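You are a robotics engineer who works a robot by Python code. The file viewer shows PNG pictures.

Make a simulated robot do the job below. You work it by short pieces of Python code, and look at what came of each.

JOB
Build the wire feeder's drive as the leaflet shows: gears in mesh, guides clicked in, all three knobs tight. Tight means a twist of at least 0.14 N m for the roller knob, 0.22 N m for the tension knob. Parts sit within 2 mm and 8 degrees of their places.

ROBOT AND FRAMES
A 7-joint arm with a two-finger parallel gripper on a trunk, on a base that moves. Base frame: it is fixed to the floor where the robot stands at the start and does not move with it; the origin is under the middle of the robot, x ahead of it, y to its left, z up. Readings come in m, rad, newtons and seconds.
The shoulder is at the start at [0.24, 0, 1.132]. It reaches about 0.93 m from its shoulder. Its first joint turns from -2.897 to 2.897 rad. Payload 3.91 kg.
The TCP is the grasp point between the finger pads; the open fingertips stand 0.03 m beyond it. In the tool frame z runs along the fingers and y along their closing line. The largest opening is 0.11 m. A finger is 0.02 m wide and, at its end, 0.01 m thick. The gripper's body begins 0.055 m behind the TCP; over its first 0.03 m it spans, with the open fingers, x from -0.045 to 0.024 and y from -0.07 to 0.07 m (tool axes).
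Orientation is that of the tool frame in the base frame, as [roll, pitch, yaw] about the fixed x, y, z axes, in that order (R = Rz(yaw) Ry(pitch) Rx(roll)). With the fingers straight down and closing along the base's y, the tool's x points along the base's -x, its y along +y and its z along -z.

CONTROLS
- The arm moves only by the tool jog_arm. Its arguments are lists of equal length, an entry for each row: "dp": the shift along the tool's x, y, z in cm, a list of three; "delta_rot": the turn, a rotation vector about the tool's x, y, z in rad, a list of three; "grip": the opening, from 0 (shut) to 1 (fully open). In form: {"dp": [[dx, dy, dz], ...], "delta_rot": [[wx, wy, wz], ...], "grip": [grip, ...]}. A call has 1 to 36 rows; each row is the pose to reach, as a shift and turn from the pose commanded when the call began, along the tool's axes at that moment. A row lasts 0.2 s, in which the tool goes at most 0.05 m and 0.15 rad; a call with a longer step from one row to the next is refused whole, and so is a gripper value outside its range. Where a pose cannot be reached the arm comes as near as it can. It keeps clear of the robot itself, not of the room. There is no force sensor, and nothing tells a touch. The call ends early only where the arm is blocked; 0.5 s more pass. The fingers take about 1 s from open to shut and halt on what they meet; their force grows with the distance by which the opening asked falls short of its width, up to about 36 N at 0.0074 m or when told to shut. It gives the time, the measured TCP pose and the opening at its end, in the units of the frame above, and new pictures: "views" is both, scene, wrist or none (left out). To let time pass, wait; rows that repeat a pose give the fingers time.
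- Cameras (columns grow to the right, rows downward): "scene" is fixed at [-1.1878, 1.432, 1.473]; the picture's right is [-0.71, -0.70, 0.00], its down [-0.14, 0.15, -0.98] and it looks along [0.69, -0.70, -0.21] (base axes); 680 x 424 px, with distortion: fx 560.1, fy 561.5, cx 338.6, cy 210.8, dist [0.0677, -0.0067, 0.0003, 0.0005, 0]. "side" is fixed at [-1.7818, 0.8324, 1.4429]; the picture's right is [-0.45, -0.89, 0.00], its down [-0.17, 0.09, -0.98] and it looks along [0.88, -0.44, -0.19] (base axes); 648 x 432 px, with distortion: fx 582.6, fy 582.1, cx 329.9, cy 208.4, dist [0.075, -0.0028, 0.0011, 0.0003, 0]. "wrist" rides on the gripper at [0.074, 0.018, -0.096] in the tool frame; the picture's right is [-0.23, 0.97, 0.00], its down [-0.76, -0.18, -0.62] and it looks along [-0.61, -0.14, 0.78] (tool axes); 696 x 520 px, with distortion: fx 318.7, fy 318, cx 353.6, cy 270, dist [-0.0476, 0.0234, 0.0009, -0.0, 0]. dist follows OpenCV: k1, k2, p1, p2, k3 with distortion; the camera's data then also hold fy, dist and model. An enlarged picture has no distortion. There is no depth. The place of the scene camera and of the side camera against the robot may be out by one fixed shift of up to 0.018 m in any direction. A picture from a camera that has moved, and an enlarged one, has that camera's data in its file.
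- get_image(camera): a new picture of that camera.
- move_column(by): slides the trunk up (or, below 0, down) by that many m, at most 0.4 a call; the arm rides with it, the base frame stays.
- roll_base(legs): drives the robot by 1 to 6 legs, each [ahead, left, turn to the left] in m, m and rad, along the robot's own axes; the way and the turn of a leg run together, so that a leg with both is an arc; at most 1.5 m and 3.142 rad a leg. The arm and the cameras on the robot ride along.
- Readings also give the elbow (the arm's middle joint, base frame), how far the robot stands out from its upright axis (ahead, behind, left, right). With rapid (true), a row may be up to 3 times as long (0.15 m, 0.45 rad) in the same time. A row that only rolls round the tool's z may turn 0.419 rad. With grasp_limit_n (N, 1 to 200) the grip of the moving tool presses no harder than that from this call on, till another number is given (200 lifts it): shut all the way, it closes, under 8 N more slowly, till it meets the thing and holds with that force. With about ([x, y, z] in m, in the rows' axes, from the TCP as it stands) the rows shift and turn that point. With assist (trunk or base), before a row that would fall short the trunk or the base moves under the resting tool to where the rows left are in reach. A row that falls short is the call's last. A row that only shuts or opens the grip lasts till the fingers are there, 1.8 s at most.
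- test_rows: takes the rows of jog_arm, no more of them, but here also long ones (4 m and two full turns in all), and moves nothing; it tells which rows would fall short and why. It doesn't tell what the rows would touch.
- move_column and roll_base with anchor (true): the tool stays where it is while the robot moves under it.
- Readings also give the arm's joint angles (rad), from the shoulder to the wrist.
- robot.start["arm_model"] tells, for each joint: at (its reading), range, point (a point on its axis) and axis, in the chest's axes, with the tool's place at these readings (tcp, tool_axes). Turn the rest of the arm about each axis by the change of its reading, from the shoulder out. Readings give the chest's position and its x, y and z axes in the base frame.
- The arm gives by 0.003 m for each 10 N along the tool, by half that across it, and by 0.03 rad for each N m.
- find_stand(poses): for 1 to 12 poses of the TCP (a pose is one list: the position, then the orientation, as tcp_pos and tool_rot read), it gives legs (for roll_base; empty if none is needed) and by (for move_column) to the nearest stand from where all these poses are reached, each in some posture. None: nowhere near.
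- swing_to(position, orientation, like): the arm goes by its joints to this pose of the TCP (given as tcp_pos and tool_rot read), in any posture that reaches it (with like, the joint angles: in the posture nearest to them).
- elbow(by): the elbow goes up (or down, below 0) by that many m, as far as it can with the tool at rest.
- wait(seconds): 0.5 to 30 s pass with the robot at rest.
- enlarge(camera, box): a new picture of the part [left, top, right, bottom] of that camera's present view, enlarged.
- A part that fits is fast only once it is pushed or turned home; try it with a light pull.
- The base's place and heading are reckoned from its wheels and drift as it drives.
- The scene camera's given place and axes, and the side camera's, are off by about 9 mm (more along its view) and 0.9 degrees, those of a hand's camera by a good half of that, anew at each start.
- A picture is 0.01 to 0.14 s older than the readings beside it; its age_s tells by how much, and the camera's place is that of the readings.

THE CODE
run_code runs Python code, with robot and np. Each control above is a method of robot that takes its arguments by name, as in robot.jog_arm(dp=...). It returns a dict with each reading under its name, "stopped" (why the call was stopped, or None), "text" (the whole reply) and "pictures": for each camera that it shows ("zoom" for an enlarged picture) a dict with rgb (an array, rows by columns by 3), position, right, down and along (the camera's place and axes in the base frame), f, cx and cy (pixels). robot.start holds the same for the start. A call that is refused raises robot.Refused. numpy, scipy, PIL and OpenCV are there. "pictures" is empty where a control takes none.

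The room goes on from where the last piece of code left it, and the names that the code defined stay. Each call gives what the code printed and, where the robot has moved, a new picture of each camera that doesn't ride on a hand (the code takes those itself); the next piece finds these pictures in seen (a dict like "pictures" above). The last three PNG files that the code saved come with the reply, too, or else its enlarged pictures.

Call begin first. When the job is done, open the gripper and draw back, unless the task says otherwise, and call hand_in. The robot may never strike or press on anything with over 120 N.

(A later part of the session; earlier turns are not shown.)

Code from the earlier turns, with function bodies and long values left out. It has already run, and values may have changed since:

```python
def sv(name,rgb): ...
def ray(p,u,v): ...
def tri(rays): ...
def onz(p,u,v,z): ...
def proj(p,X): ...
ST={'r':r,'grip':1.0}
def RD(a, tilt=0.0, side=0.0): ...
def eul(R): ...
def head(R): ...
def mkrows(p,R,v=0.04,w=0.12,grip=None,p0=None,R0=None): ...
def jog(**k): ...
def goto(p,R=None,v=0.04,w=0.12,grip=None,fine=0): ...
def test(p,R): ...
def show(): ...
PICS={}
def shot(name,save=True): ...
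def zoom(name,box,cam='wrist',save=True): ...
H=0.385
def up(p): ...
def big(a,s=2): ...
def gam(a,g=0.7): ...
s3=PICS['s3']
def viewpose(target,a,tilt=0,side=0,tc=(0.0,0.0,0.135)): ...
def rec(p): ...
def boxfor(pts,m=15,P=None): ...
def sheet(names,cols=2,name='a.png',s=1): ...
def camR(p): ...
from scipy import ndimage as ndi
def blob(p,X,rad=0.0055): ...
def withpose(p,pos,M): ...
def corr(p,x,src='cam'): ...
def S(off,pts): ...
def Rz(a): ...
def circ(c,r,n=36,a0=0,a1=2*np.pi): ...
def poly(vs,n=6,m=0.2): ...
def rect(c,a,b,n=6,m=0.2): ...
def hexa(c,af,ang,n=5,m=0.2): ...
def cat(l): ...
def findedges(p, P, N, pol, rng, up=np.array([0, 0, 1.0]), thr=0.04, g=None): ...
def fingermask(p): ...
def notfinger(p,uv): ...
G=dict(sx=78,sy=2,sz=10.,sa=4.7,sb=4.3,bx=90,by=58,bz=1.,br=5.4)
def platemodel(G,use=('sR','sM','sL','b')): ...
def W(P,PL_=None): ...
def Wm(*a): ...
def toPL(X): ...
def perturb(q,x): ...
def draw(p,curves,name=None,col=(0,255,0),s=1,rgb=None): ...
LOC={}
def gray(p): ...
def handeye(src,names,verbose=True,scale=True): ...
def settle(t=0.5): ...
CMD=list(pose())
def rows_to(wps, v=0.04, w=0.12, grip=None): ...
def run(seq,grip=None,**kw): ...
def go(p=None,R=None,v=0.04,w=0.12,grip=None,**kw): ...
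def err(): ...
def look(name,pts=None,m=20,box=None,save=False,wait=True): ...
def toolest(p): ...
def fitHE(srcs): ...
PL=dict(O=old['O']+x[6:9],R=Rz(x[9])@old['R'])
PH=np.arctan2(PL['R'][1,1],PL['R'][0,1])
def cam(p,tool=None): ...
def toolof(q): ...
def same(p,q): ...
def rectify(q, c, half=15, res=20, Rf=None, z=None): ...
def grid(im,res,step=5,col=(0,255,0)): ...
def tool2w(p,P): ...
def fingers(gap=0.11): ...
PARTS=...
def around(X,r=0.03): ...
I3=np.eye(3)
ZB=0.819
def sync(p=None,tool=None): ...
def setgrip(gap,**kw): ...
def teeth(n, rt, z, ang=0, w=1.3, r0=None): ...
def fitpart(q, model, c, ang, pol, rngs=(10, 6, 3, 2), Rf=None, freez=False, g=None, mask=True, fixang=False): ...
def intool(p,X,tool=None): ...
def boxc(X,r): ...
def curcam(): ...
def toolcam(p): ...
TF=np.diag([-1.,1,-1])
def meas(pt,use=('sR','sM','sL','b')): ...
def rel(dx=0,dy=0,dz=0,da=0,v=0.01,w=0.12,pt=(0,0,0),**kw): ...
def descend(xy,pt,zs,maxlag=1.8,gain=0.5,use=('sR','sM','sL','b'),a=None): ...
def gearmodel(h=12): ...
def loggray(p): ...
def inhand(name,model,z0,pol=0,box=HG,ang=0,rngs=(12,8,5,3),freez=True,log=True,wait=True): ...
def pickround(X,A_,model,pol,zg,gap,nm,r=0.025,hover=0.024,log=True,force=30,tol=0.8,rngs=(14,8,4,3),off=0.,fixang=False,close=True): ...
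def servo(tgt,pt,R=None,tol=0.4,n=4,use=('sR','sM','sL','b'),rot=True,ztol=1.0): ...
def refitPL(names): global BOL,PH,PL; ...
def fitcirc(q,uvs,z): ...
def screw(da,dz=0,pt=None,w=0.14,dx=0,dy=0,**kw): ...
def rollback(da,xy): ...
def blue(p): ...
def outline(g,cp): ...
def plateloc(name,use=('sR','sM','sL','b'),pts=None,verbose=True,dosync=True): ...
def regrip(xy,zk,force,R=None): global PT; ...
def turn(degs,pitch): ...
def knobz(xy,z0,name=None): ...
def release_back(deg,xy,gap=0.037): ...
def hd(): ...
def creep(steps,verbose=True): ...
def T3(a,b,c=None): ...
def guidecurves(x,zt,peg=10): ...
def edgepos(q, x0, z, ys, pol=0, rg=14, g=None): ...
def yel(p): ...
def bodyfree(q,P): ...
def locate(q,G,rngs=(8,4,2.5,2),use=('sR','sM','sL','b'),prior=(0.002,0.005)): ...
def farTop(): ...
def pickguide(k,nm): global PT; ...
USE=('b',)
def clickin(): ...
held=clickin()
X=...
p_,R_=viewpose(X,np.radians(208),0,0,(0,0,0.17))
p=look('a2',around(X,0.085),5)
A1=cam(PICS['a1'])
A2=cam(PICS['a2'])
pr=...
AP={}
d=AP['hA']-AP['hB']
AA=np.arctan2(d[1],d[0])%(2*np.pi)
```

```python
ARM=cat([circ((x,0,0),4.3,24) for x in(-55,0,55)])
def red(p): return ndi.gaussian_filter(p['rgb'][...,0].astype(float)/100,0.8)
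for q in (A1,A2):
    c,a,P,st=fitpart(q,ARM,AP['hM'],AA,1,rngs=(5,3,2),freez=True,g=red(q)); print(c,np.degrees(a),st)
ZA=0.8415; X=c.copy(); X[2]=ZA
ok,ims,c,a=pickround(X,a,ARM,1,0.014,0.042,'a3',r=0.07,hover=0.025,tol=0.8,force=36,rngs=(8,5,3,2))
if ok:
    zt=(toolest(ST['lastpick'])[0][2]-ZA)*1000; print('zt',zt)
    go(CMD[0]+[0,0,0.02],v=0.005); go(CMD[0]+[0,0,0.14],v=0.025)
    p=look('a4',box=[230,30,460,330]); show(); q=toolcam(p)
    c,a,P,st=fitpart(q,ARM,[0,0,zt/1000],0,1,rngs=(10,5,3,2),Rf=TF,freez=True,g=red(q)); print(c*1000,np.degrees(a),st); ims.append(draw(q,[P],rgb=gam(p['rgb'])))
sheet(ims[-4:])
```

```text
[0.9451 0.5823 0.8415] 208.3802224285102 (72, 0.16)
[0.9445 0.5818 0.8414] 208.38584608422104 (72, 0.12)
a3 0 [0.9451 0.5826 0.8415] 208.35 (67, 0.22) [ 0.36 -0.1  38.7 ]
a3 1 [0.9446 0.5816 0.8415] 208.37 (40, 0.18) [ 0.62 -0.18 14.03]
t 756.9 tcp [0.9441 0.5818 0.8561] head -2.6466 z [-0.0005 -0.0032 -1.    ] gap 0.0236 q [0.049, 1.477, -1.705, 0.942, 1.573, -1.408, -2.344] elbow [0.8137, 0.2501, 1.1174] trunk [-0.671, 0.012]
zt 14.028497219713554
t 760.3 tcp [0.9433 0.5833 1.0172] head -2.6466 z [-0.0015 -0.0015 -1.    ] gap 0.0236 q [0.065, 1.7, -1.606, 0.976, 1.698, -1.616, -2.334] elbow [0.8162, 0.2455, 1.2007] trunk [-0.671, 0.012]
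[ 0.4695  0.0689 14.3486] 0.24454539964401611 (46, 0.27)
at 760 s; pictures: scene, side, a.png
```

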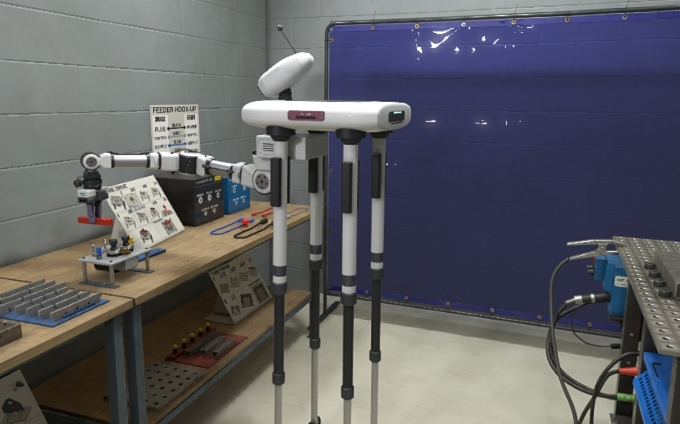

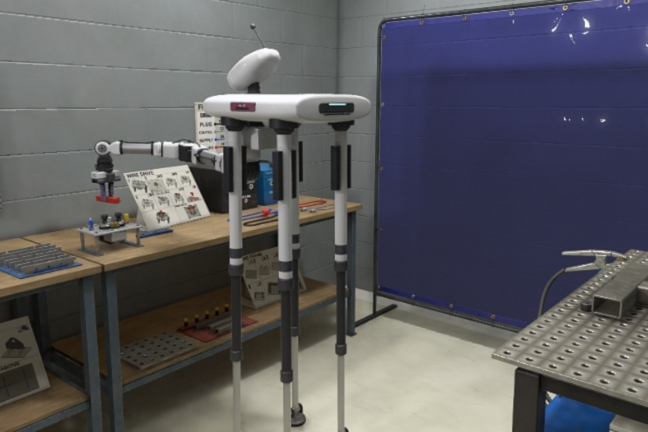

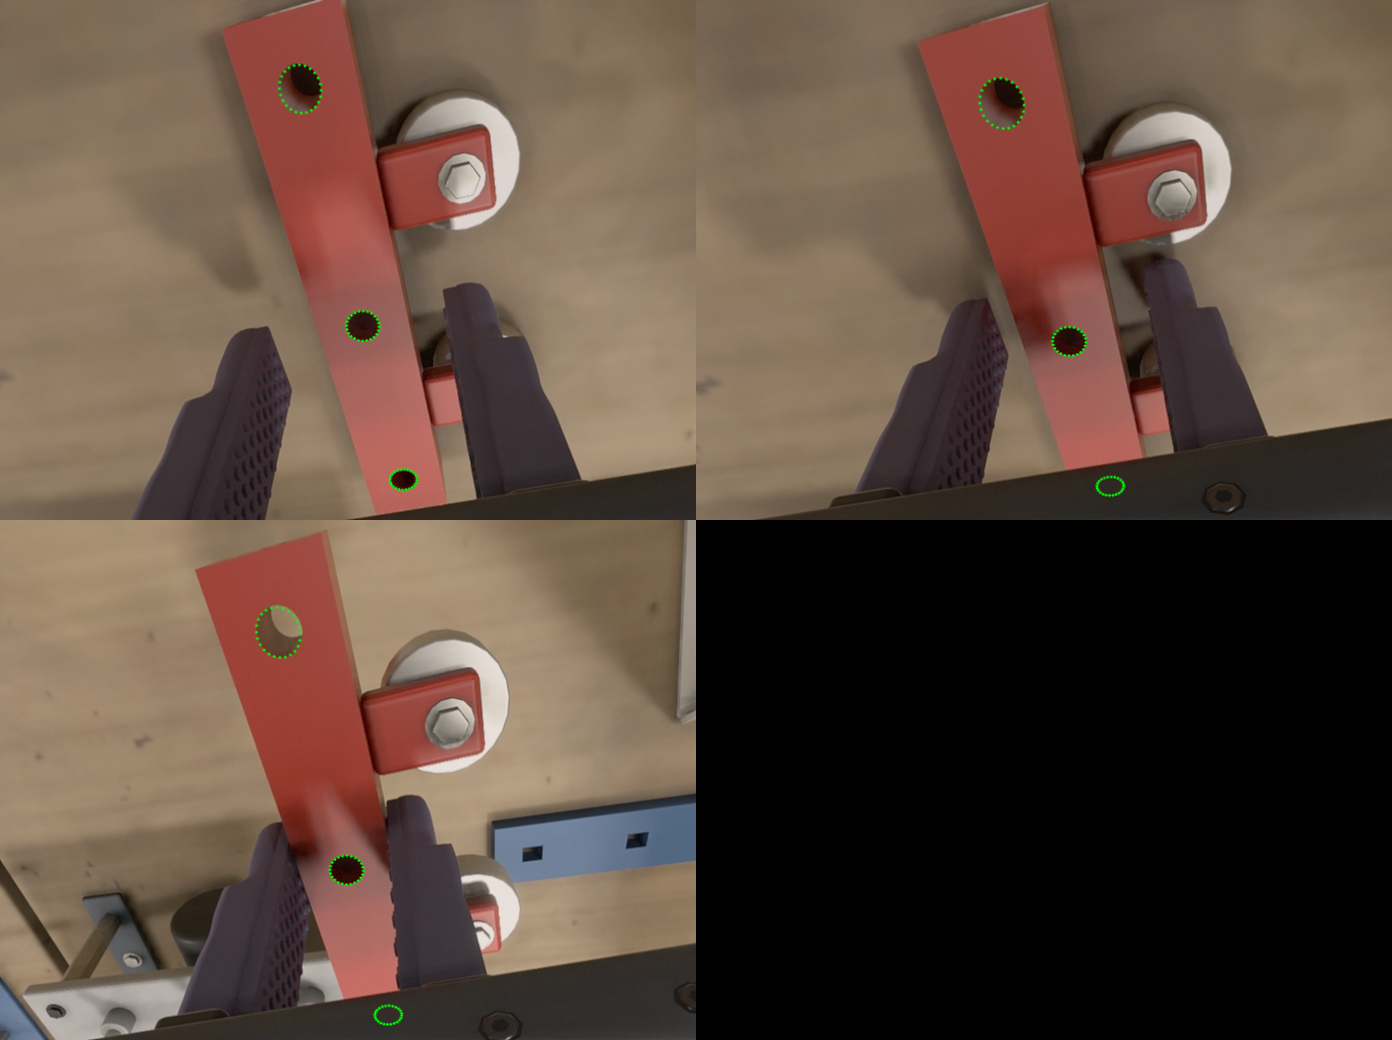

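```python
PT=(0.47,0.07,36.5)
RG=RD(PH+np.pi/2-0.003)
go(CMD[0]+[0,0,0.04]); go([0.86,0.6,1.06],RD(2.8)); go(Wm(0,48,150),RG)
p,q=plateloc('i22',USE)
EX={}
def addfeat(q,key,model,c,pol):
    cc,a,P,st=fitpart(q,model,Wm(*c),0,pol,rngs=(3,2,1.5),Rf=PL['R'],fixang=True); print(key,toPL(cc),st); EX[key]=((model[0]+toPL(cc))/1000,model[1],pol)
addfeat(q,'kR',circ((0,0,0),12,30),(30,-18,59.85),0); addfeat(q,'kL',circ((0,0,0),12,30),(-30,-18,59.85),0)
addfeat(q,'gM',rect((0,0,0),6.85,5.85,5),(0,2,42),0); addfeat(q,'gL',rect((0,0,0),6.85,5.85,5),(-78,2,42),0)
def locate(q,G,rngs=(8,4,2.5,2),use=('sR','sM','sL','b'),prior=(0.002,0.005)):
    gray(q);fingermask(q)
    P,N=platemodel(G,use); pol=np.ones(len(P))
    for k in use:
        if k in EX: P=np.vstack([P,EX[k][0]]);N=np.vstack([N,EX[k][1]]);pol=np.r_[pol,np.full(len(EX[k][0]),EX[k][2])]
    P=W(P);N=N@PL['R'].T; x=np.zeros(6); pr=np.r_[[prior[0]]*3,[prior[1]]*3]
    for rg in rngs:
        c=perturb(q,x); e,n,ok=findedges(c,P,N,pol,rg); ok&=notfinger(q,e)&bodyfree(c,P)
        if rg>6: ok&=pol!=0
        f=lambda x:((proj(perturb(q,x),P[ok])-e[ok])*n[ok]).sum(1); sc=max(0.4,rg/5)
        for it in range(6):
            r=f(x); J=np.stack([(f(x+np.eye(6)[k]*1e-6)-r)/1e-6 for k in range(6)],1); w=1/(1+(r/sc)**2)/(max(sc,0.6))**2
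            x=x-np.linalg.solve(J.T@(J*w[:,None])+np.diag(1/pr**2),J.T@(w*r)+x/pr**2)
    return perturb(q,x),(e,n,ok),np.median(np.abs(f(x)))
def drawloc(nme,use=None):
    q=LOC[nme][0]; use=use or USE; return draw(q,[W(platemodel(G,use)[0])]+[W(EX[k][0]) for k in use if k in EX],rgb=gam(q['rgb']))
USE=('b','kR','kL','gM','gL')
im=drawloc('i22')
go(Wm(0,48,68)-RG@np.array(PT)/1000,RG,v=0.015)
p,q=plateloc('i23',USE)
sheet([im,drawloc('i23')])
```

```text
i22 tcp in plate [ -0.36  49.48 150.28] rot mrad [   4.2    4.  1573.7] n 25 med 0.16 | vs reading [ 0.7 -0.4 -0. ] [-0.2 -0.3  0.3] | vs cmd [-0.4  1.5  0.3]
kR [ 30.0883 -17.9042  59.85  ] (24, 0.1)
kL [-29.9456 -17.9267  59.85  ] (27, 0.16)
gM [ 0.0011  0.7311 42.    ] (1, 0.0)
gL [-78.0797   2.5654  42.    ] (6, 0.48)
i23 tcp in plate [ -0.09  47.36 104.23] rot mrad [   4.3    3.5 1564.8] n 90 med 0.23 | vs reading [ 0.2 -0.2 -0.4] [ 0.1 -0.4 -1.1] | vs cmd [ 0.4 -0.7 -0.3]
at 767 s; pictures: scene, side, a.png
```

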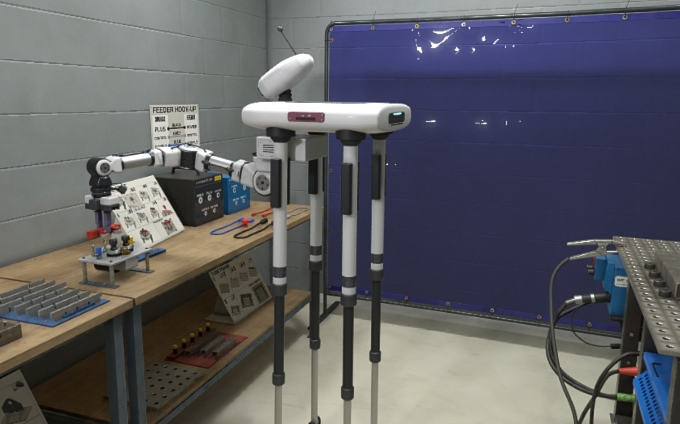

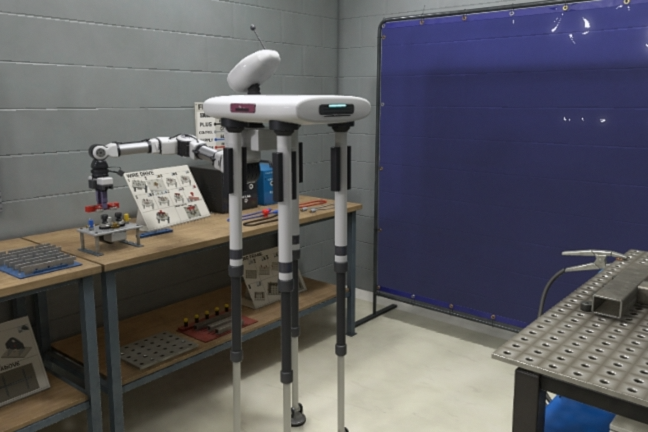

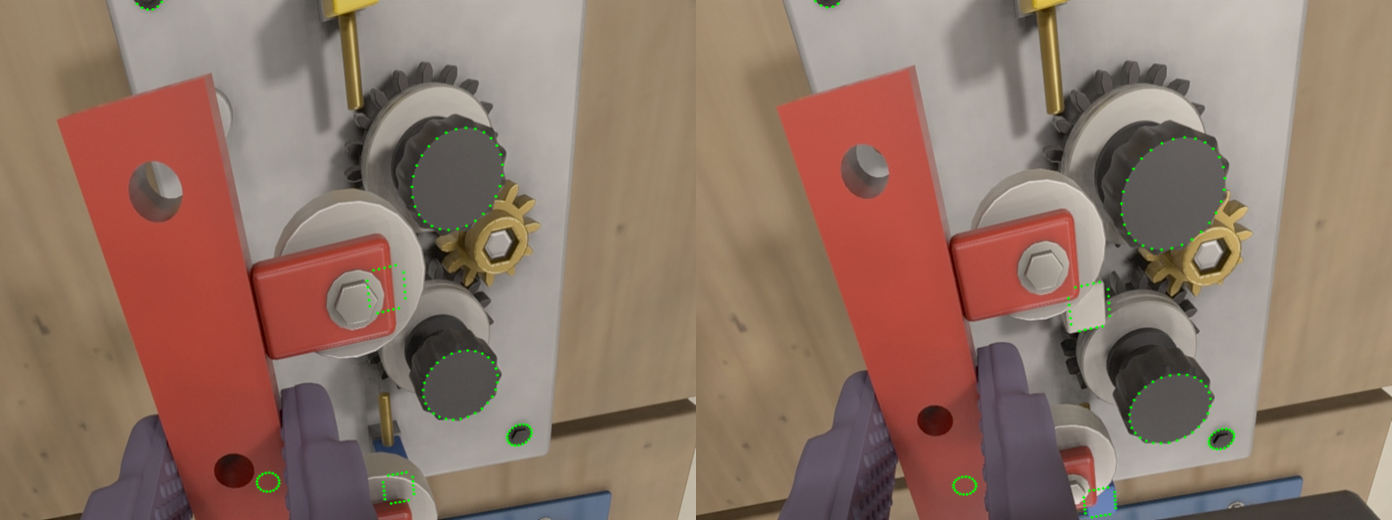

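```python
USE=('b','kR','kL')
go(Wm(0,48,56)-RG@np.array(PT)/1000,RG,v=0.006)
servo(np.array([0,48,51.]),PT,RG,tol=0.4,n=5,use=USE)
im=drawloc(ST['last'])
res_=descend((0,48),PT,[48.5,46,43.5,41,39,37,34],maxlag=1.8,use=USE)
z=look('hb',box=[230,30,460,330],wait=False)
sheet([im,gam(z['rgb'])])
```

```text
pt [ 0.34 48.12 56.17] err [0.34 0.12 5.17] rot [-4.1 -6.3 -3. ] n 74
  pt [ 0.56 47.44 51.09] err [ 0.56 -0.56  0.09] rot [ 5.  -3.3 -2.5] n 75
  pt [-0.86 48.2  50.79] err [-0.86  0.2  -0.21] rot [ 5.3 -3.1 -2.3] n 71
  pt [-0.85 48.2  50.8 ] err [-0.85  0.2  -0.2 ] rot [ 5.3 -3.1 -2.3] n 72
  pt [ 0.39 47.84 51.65] err [ 0.39 -0.16  0.65] rot [ 5.1 -3.1 -2.7] n 75
  pt [ 0.19 48.28 50.91] err [ 0.19  0.28 -0.09] rot [ 5.4 -3.3 -2.5] n 73
  pt [ 0.39 47.55 48.26] lag [ 0.3  -0.59 -0.24] rot [-0.5  0.  -0.1] n 74 rd [ 0.2 -0.1  0.3] gap 0.0236
  pt [ 0.35 47.71 46.1 ] lag [ 0.46 -0.66  0.1 ] rot [-0.1  0.1  0.1] n 73 rd [-0.1  0.2  0.6] gap 0.0236
  pt [-0.79 48.08 43.31] lag [-0.51 -0.43 -0.19] rot [-0.1 -0.1  0.4] n 72 rd [ 1.   0.4 -0.1] gap 0.0236
  pt [ 0.04 48.65 41.12] lag [-0.07  0.18  0.12] rot [ 0.8 -0.2  0.5] n 69 rd [ 0.4 -0.6 -0.1] gap 0.0236
  pt [-0.   48.51 39.54] lag [-0.1   0.36  0.54] rot [ 1.  -0.2  0.2] n 58 rd [-0.2 -1.  -0.3] gap 0.0236
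  pt [-0.24 48.33 36.92] lag [-0.34  0.44 -0.08] rot [-1.8  0.1  0.8] n 48 rd [ 0.9 -1.4 -0.2] gap 0.0236
  pt [-0.04 48.11 34.18] lag [-0.26  0.38  0.18] rot [ 0.   0.2 -0. ] n 47 rd [ 0.  -0.3 -0.7] gap 0.0236
at 781 s; pictures: scene, side, a.png
```

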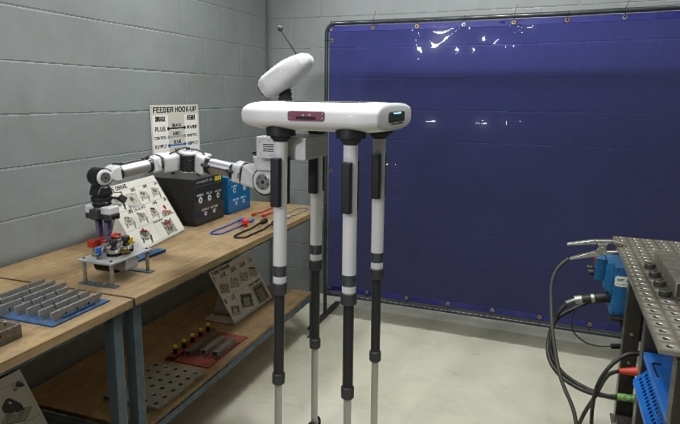

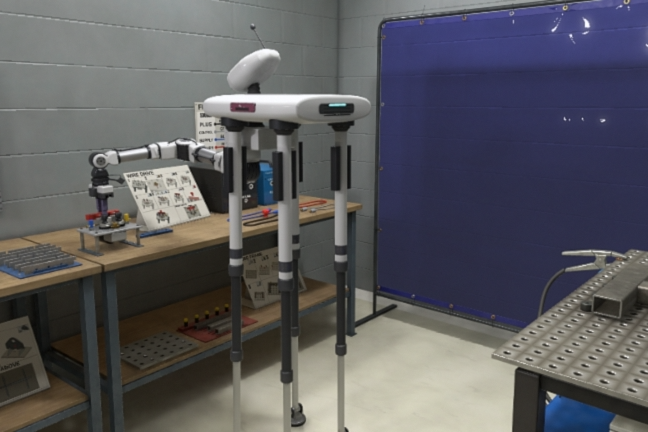

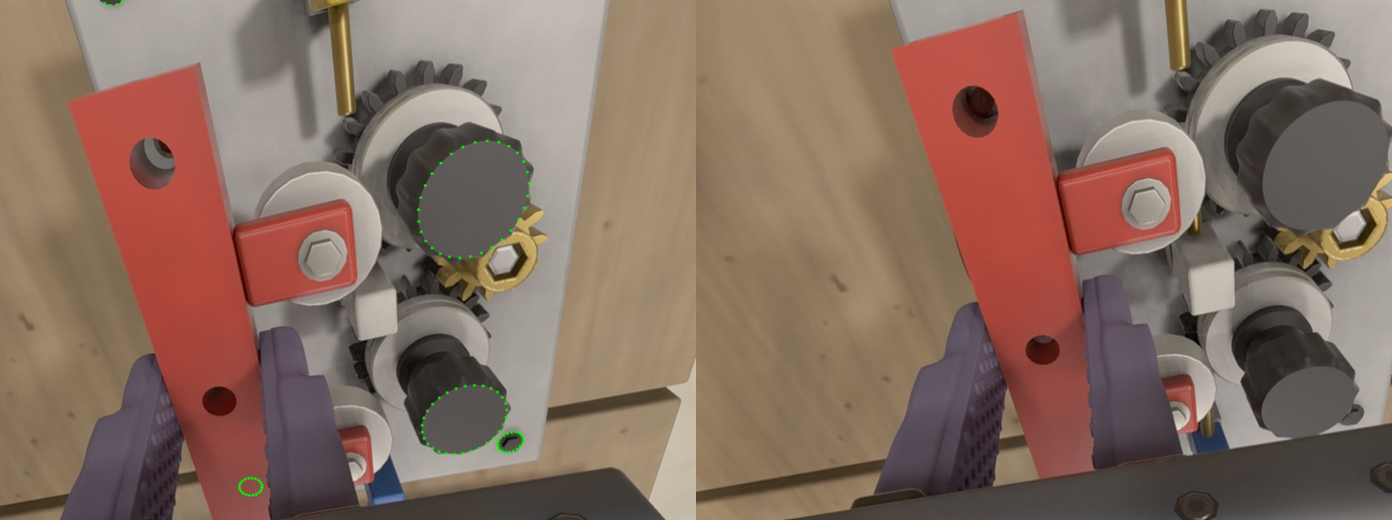

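```python
res_=descend((0,48),PT,[30,26,23,20,16,13,11,9.5,8],maxlag=2.5,use=USE)
z=look('hb',box=[230,30,460,330],wait=False)
sheet([drawloc(ST['last']),gam(z['rgb'])])
```

```text
pt [-0.51 47.83 29.85] lag [-0.62 -0.03 -0.15] rot [0.4 0.8 1.9] n 42 rd [ 1.2 -1.  -0.5] gap 0.0236
  pt [-0.59 47.94 26.31] lag [-0.95 -0.    0.31] rot [-0.3  0.9  0.6] n 40 rd [ 1.  -0.1 -0.3] gap 0.0236
  pt [ 0.43 47.9  24.34] lag [-0.23 -0.07  1.34] rot [0.2 0.6 1.4] n 36 rd [-0.1 -0.5  0.8] gap 0.0236
  pt [ 0.3  48.18 20.42] lag [-0.15  0.16  0.42] rot [ 0.1  0.8 -0.7] n 35 rd [ 0.3 -0.5 -0.1] gap 0.0236
  pt [ 0.44 47.85 16.86] lag [ 0.15 -0.08  0.86] rot [0.1 0.5 2.5] n 32 rd [ 0.  -0.1 -0.5] gap 0.0236
  pt [ 0.43 47.95 14.09] lag [ 0.35 -0.06  1.09] rot [2.3 0.6 2.7] n 25 rd [0.9 0.7 0.6] gap 0.0236
  pt [ 0.37 47.95 13.42] lag [ 0.5  -0.08  2.42] rot [2.7 2.8 2.6] n 27 rd [ 0.  -0.   0.6] gap 0.0237
  pt [ 0.37 47.93 13.41] lag [ 0.69 -0.13  3.91] rot [2.9 2.8 2.7] n 27 rd [ 0.  -0.   0.6] gap 0.0236
  contact
at 790 s; pictures: scene, side, a.png
```

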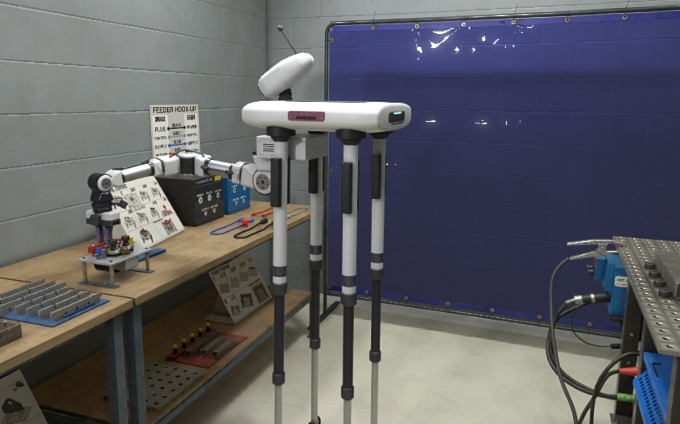

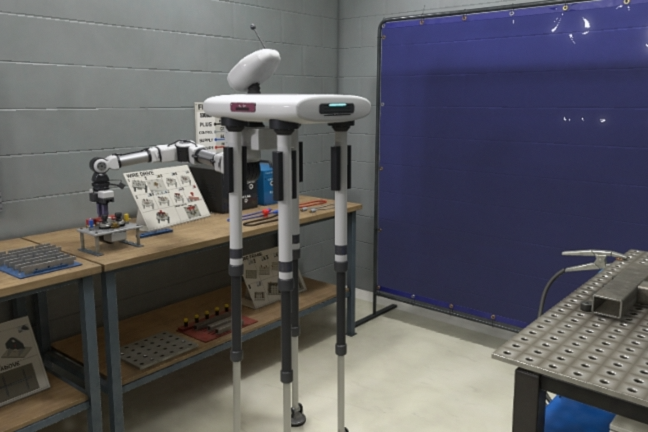

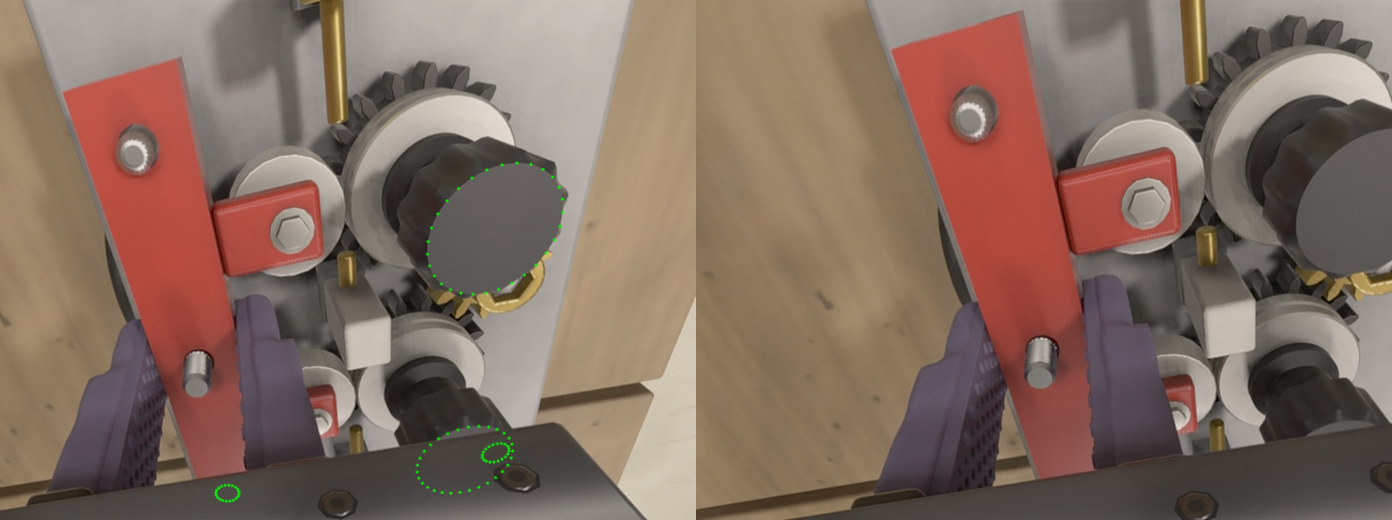

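```python
rel(dz=3.3); setgrip(0.033); rel(dz=35,v=0.008); rel(dz=60,v=0.03,grip=0.8)
go(Wm(0,48,150),RD(PH+2.4))
p_,R_=viewpose(Wm(0,48,22),PH+np.pi-0.2,0.85,0,(0,0,0.13)); print(toPL(p_),test(p_,R_))
```

```text
[ 19.4033 143.7196 107.7978] would fall short: row 3, 4 (row 3: joint 6 at its end (1 is at the shoulder); short by 0.009 m and 0.087 rad; no clear posture reaches the last pose from here; it does with the base 0.2 m ahead and 0.0 to the left; with assist the robot looks for a place from which the rows are in reach)
at 796 s; pictures: scene, side
```

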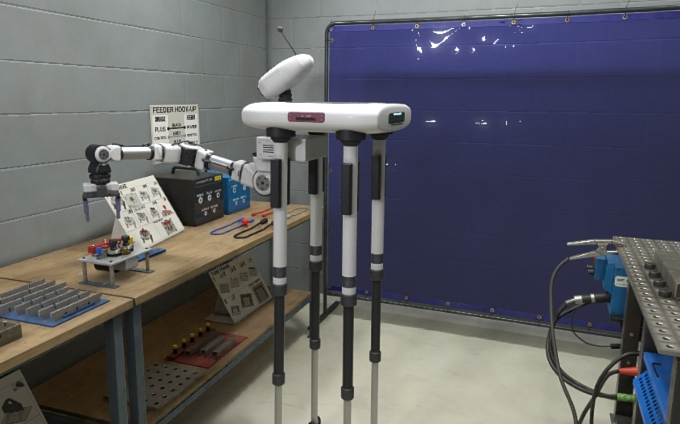

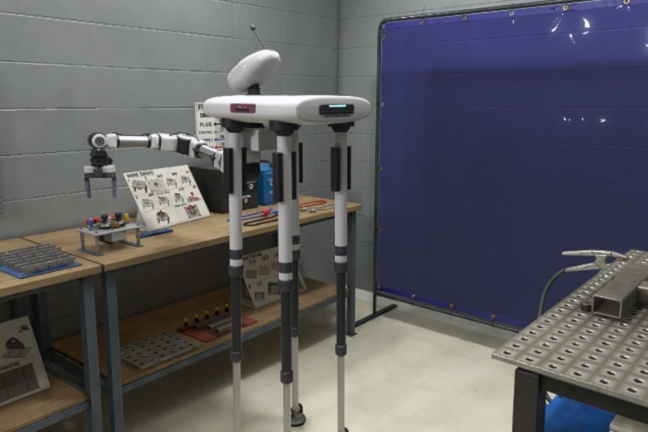

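```python
zz=same(PICS['sv1z'],LOC['sv1'][0])
cv=[W(circ((x,48,z_),8,30)[0]/1000) for x in(0,55) for z_ in (0,13.4)]
im=draw(zz,cv,rgb=gam(zz['rgb']))
go(Wm(0,30,150),RD(PH+np.pi)); p,q=plateloc('i24',USE)
ARM2=cat([rect((0,0,0),68,12,14,0.08)])
def redm(p): x=p['rgb'].astype(float); return ndi.gaussian_filter((x[...,0]-x[...,1])/100,0.8)
cv=[W(rect((0,48,z_),68,12,20,0)[0]/1000) for z_ in (35.6,)]
sheet([im,draw(q,cv,rgb=gam(q['rgb']))])
r=robot.enlarge(camera='side',box=[80,205,150,245]); sv('b.png',r['pictures']['zoom']['rgb'])
```

```text
i24 tcp in plate [  0.52  29.09 150.4 ] rot mrad [   -2.5    -2.4 -3140. ] n 113 med 0.22 | vs reading [ 0.6 -0.   0.3] [-1.2 -0.8 -1.1] | vs cmd [ 0.5 -0.9  0.4]
at 799 s; pictures: scene, side, a.png, b.png
```

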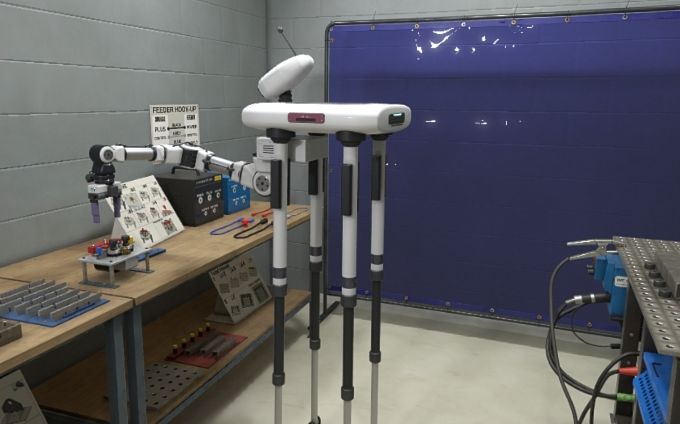

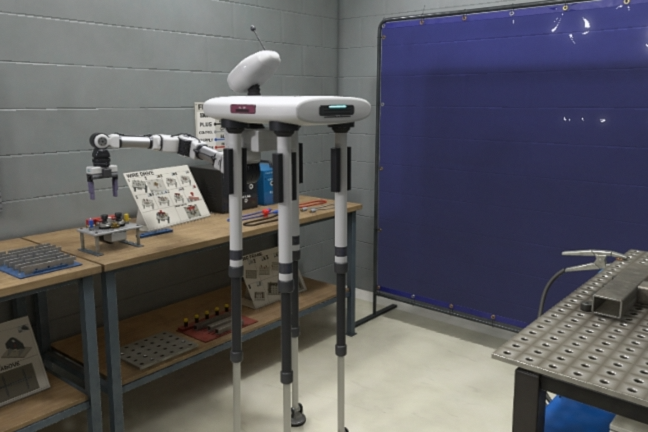

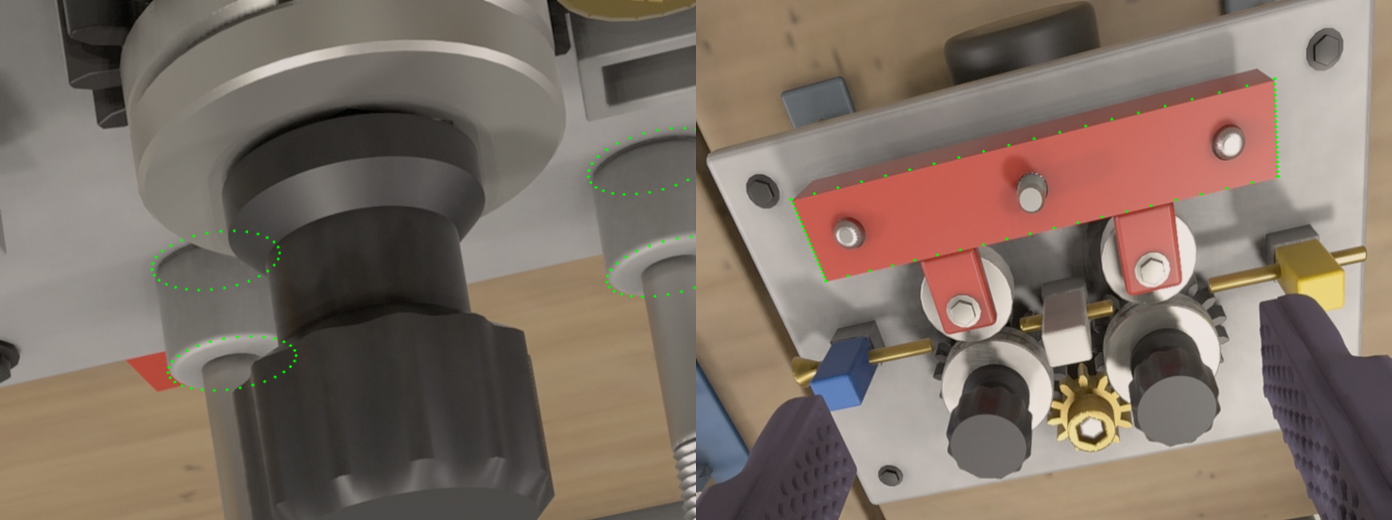

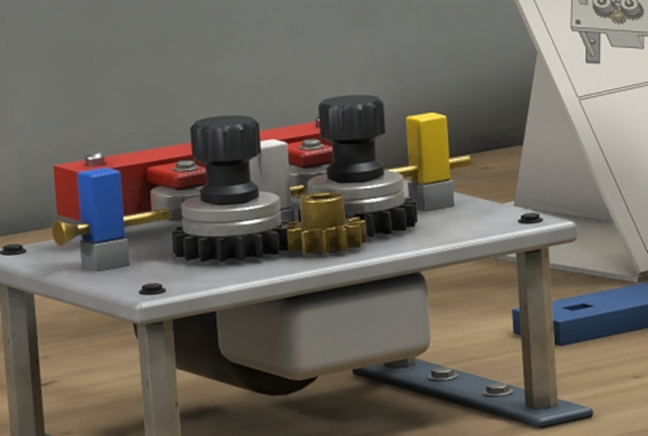

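```python
X=PARTS['red'].copy()
go(Wm(0,30,160),RD(PH+1.6)); go([0.86,0.35,1.07],RD(1.0)); go([0.98,-0.05,1.03],RD(H))
print(test(X+[0,0,0.01],RD(H)))
go(*viewpose(X,H,0,0,(0,0,0.12))); look('e1',around(X-[0,0,0.015],0.04),5); show()
p_,R_=viewpose(X,-0.2,0.55,0,(0,0,0.12)); print(test(p_,R_)); go(p_,R_); p=look('e2',around(X-[0,0,0.015],0.04),5); sync(p); show()
sheet([gam(PICS[k]['rgb']) for k in('e1','e2')])
```

```text
every row is in reach
t 808.8 tcp [ 1.0627 -0.1984  0.9758] head 0.3876 z [ 0.0021  0.0002 -1.    ] gap 0.0881 q [1.426, 1.658, -1.621, 1.117, 1.674, -1.562, -0.304] elbow [0.7027, -0.1922, 1.1797] trunk [-0.667, 0.016]
every row is in reach
t 811.2 tcp [ 1.0011 -0.1863  0.9563] head -0.1996 z [ 0.5068 -0.1052 -0.8556] gap 0.0881 q [1.892, 1.566, -1.613, 1.861, 1.234, -1.079, 0.648] elbow [0.5488, -0.2571, 1.1471] trunk [-0.667, 0.016]
at 811 s; pictures: scene, side, a.png
```

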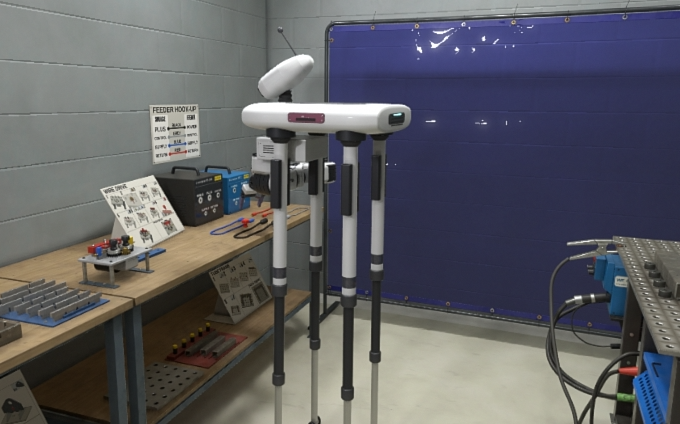

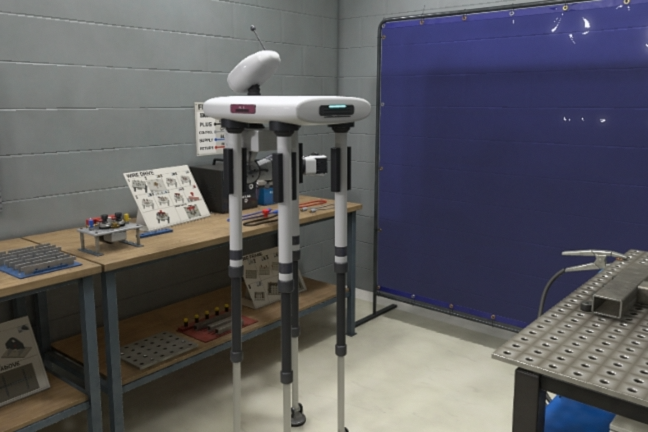

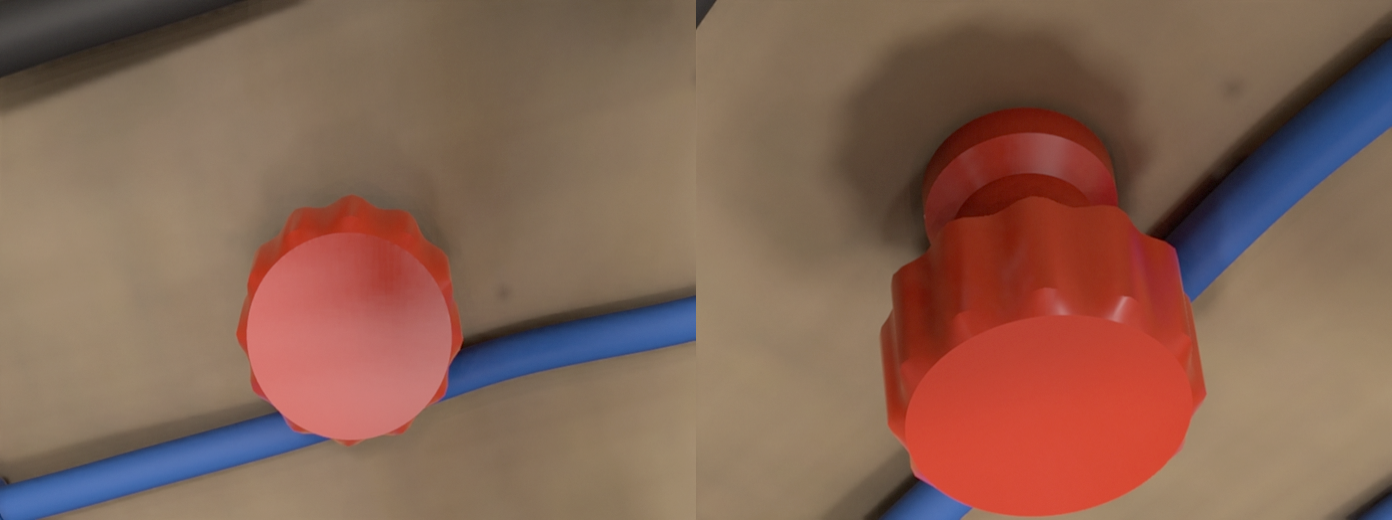

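```python
q1=cam(PICS['e1']);q2=cam(PICS['e2'])
for z in (0.852,0.853,0.854,0.855,0.856,0.857): print(z,fitcirc(q1,[(349,233),(451,337),(349,439),(248,337)],z),fitcirc(q2,[(1062-696,316),(1192-696,405),(1035-696,516),(906-696,430)],z))
for z in (0.8192,0.820): print('foot',fitcirc(q2,[(1027-696,108),(1106-696,155),(930-696,166)],z))
c,r_=fitcirc(q1,[(349,233),(451,337),(349,439),(248,337)],0.8535); X=np.r_[c,0.8535]
sv('a.png',grid(gam(rectify(q1,X-[0,0,0.002],25,14,I3)),14))
```

```text
0.852 (array([ 1.0683, -0.1984]), np.float64(17.206507131280098)) (array([ 1.0707, -0.1997]), np.float64(17.34914201071078))
0.853 (array([ 1.068 , -0.1984]), np.float64(17.13107739094676)) (array([ 1.0696, -0.1993]), np.float64(17.238750180012865))
0.854 (array([ 1.0676, -0.1985]), np.float64(17.055647650634576)) (array([ 1.0684, -0.199 ]), np.float64(17.12835834928743))
0.855 (array([ 1.0673, -0.1985]), np.float64(16.980217910311143)) (array([ 1.0673, -0.1986]), np.float64(17.01796651856655))
0.856 (array([ 1.0669, -0.1985]), np.float64(16.90478816999601)) (array([ 1.0662, -0.1983]), np.float64(16.907574687850317))
0.857 (array([ 1.0666, -0.1986]), np.float64(16.829358429689286)) (array([ 1.0651, -0.1979]), np.float64(16.797182857145433))
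foot (array([ 1.0664, -0.1983]), np.float64(11.547018723664774))
foot (array([ 1.0656, -0.198 ]), np.float64(11.498389371339151))
at 811 s; pictures: a.png
```

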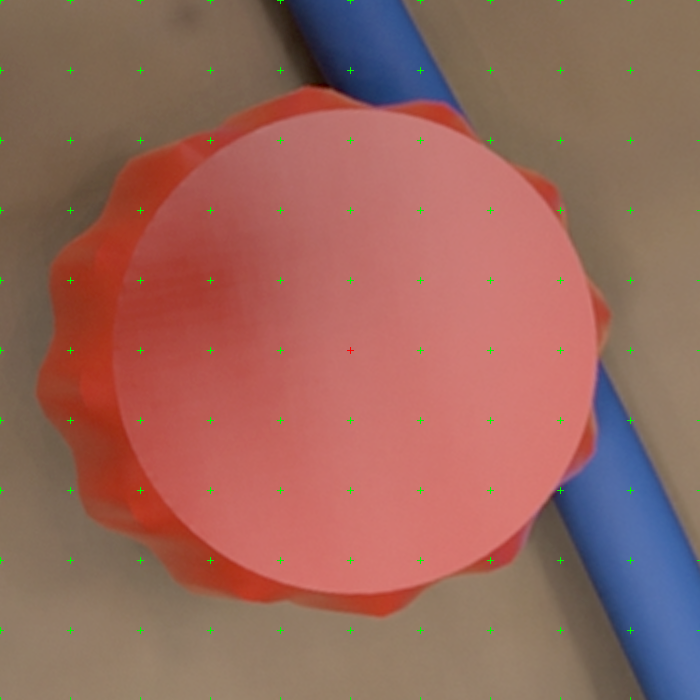

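```python
KR=circ((0,0,0),17.0,60)
X=np.array([1.0673,-0.1985,0.855])
go(X+[0,0,0.11],RD(np.radians(7.5)))
ok,ims,c,a=pickround(X,np.radians(7.5),KR,0,0.011,0.054,'e3',r=0.025,hover=0.028,fixang=True,tol=0.7,force=25,rngs=(16,8,4,3))
if ok:
    go(CMD[0]+[0,0,0.02],v=0.008); go(CMD[0]+[0,0,0.14])
    HR=[270,155,420,305]
    p=look('e4',box=HR); q=toolcam(p); FR=circ((0,0,0),11.5,24,np.radians(135),np.radians(215))
    for zz in np.arange(9,13.6,0.5):
        c,a,P,st=fitpart(q,KR,[0,0,zz/1000],0,0,rngs=(16,8,4,3),Rf=TF,g=loggray(q),fixang=True)
        print('top',(c*1000).round(2),st)
    ims.append(gam(p['rgb']))
sheet(ims[-2:])
```

```text
e3 0 [ 1.0673 -0.1992  0.855 ] 7.5 (45, 0.46) [ 1.97 -1.44 37.59]
e3 1 [ 1.0668 -0.1988  0.855 ] 7.5 (50, 0.59) [ 0.56  0.9  12.01]
e3 2 [ 1.0672 -0.1988  0.855 ] 7.5 (49, 0.58) [-0.24  0.22 12.32]
e3 3 [ 1.0673 -0.1987  0.855 ] 7.5 (48, 0.61) [-0.09  0.21 11.05]
t 822.1 tcp [ 1.0672 -0.1987  0.8659] head 0.1286 z [-0.0001  0.0006 -1.    ] gap 0.035 q [1.4, 1.524, -1.705, 1.075, 1.593, -1.429, -0.058] elbow [0.7085, -0.1891, 1.1193] trunk [-0.656, 0.027]
top [0.9  0.24 9.  ] (48, 1.1)
top [0.69 0.18 9.5 ] (51, 0.73)
top [ 0.46  0.13 10.  ] (49, 0.45)
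top [ 0.2   0.06 10.5 ] (48, 0.24)
top [-0.08  0.03 11.  ] (46, 0.43)
top [-0.39  0.06 11.5 ] (45, 0.83)
top [-0.72  0.08 12.  ] (38, 0.79)
top [-1.02  0.1  12.5 ] (31, 0.69)
top [-1.31  0.1  13.  ] (30, 0.65)
top [-1.59  0.09 13.5 ] (27, 0.67)
at 825 s; pictures: scene, side, a.png
```

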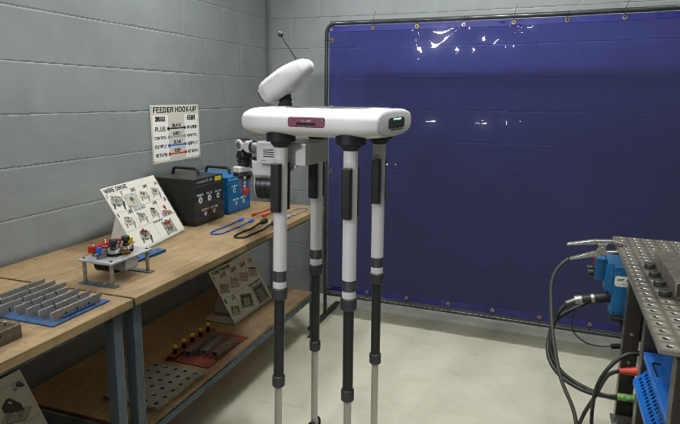

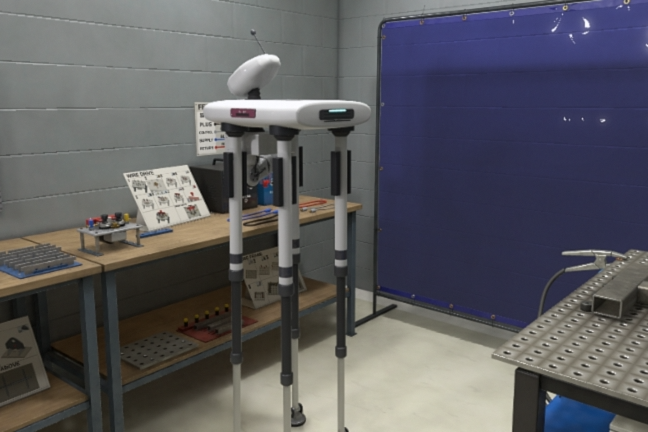

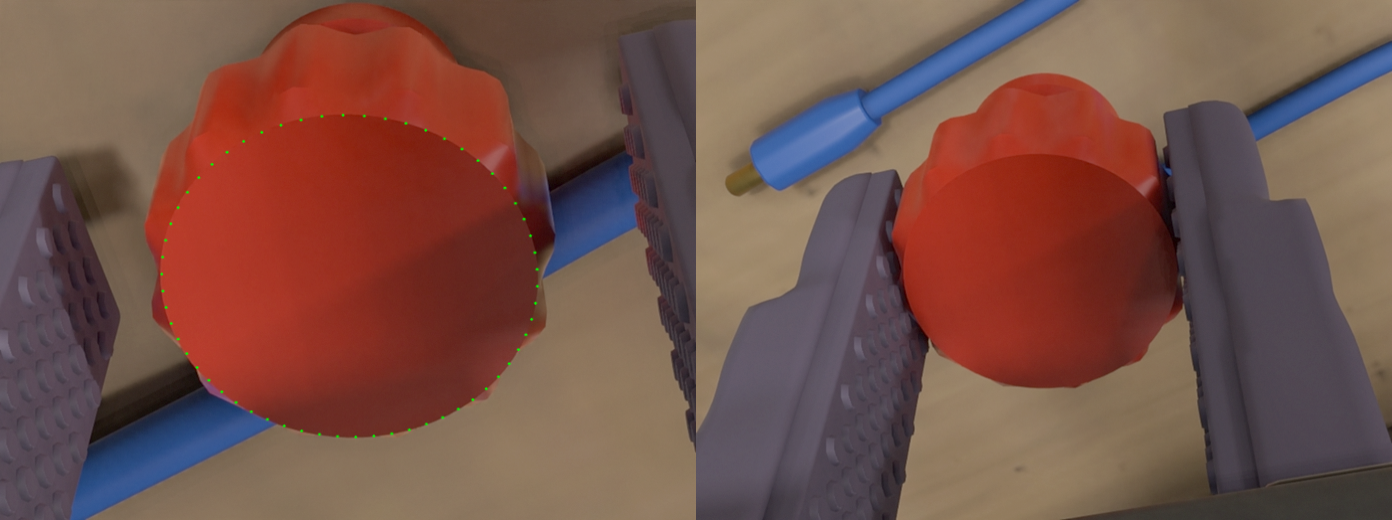

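```python
PT=(0.15,0.05,46.6)
RG=RD(PH+np.pi)
go([0.98,-0.05,1.04],RD(0.6)); go([0.87,0.35,1.08],RD(1.6)); go(Wm(0,48,160),RD(2.8)); go(Wm(0,48,125),RG)
p,q=plateloc('i25',USE)
go(Wm(0,48,60)-RG@np.array(PT)/1000,RG,v=0.01)
servo(np.array([0,48,51.]),PT,RG,tol=0.5,n=4,use=USE)
im=drawloc(ST['last'])
res_=descend((0,48),PT,[48,45.5,43,41,39,37.5,36],maxlag=1.7,use=USE)
z=look('hb',box=HR,wait=False); show()
sheet([im,gam(z['rgb'])])
```

```text
i25 tcp in plate [ -0.44  48.74 124.1 ] rot mrad [  -4.3   -5.4 3138.3] n 89 med 0.22 | vs reading [ 0.4 -0.3 -0.1] [-0.5 -0.8  0.1] | vs cmd [-0.4  0.7 -0.9]
  pt [-0.15 47.04 60.01] err [-0.15 -0.96  9.01] rot [0.2 5.6 5. ] n 75
  pt [-0.21 47.05 51.05] err [-0.21 -0.95  0.05] rot [0.7 5.1 4.9] n 68
  pt [ 0.38 48.33 50.87] err [ 0.38  0.33 -0.13] rot [0.6 5.  5.1] n 67
  pt [-0.64 47.99 47.74] lag [-0.83 -0.18 -0.26] rot [-0.6 -0.2 -0.1] n 60 rd [-0.  -0.   0.3] gap 0.035
  pt [-0.61 47.93 45.54] lag [-1.12 -0.24  0.04] rot [-0.6  0.  -0.2] n 53 rd [ 0.3  0.3 -0.3] gap 0.035
  pt [-0.45 48.05 43.18] lag [-1.27 -0.16  0.18] rot [-0.6 -1.1  0.3] n 51 rd [ 0.1  0.3 -0.3] gap 0.035
  pt [-0.23 48.03 40.54] lag [-1.27 -0.15 -0.46] rot [-1.7 -0.6  1.1] n 47 rd [ 1.3  0.7 -0.5] gap 0.0351
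  pt [-0.22 48.04 40.53] lag [-1.38 -0.13  1.53] rot [-1.6 -0.6  1. ] n 47 rd [ 1.3  0.7 -0.5] gap 0.0351
  pt [-0.22 48.02 40.53] lag [-1.49 -0.13  3.03] rot [-1.2 -0.4  1. ] n 47 rd [ 1.3  0.6 -0.6] gap 0.0351
  contact
t 845.0 tcp [0.7825 0.6191 0.9955] head -2.7116 z [-0.0015  0.0033 -1.    ] gap 0.0351 q [0.024, 1.7, -1.548, 1.367, 1.695, -1.614, -1.831] elbow [0.8065, 0.2597, 1.1779] trunk [-0.65, 0.033]
at 845 s; pictures: scene, side, a.png
```

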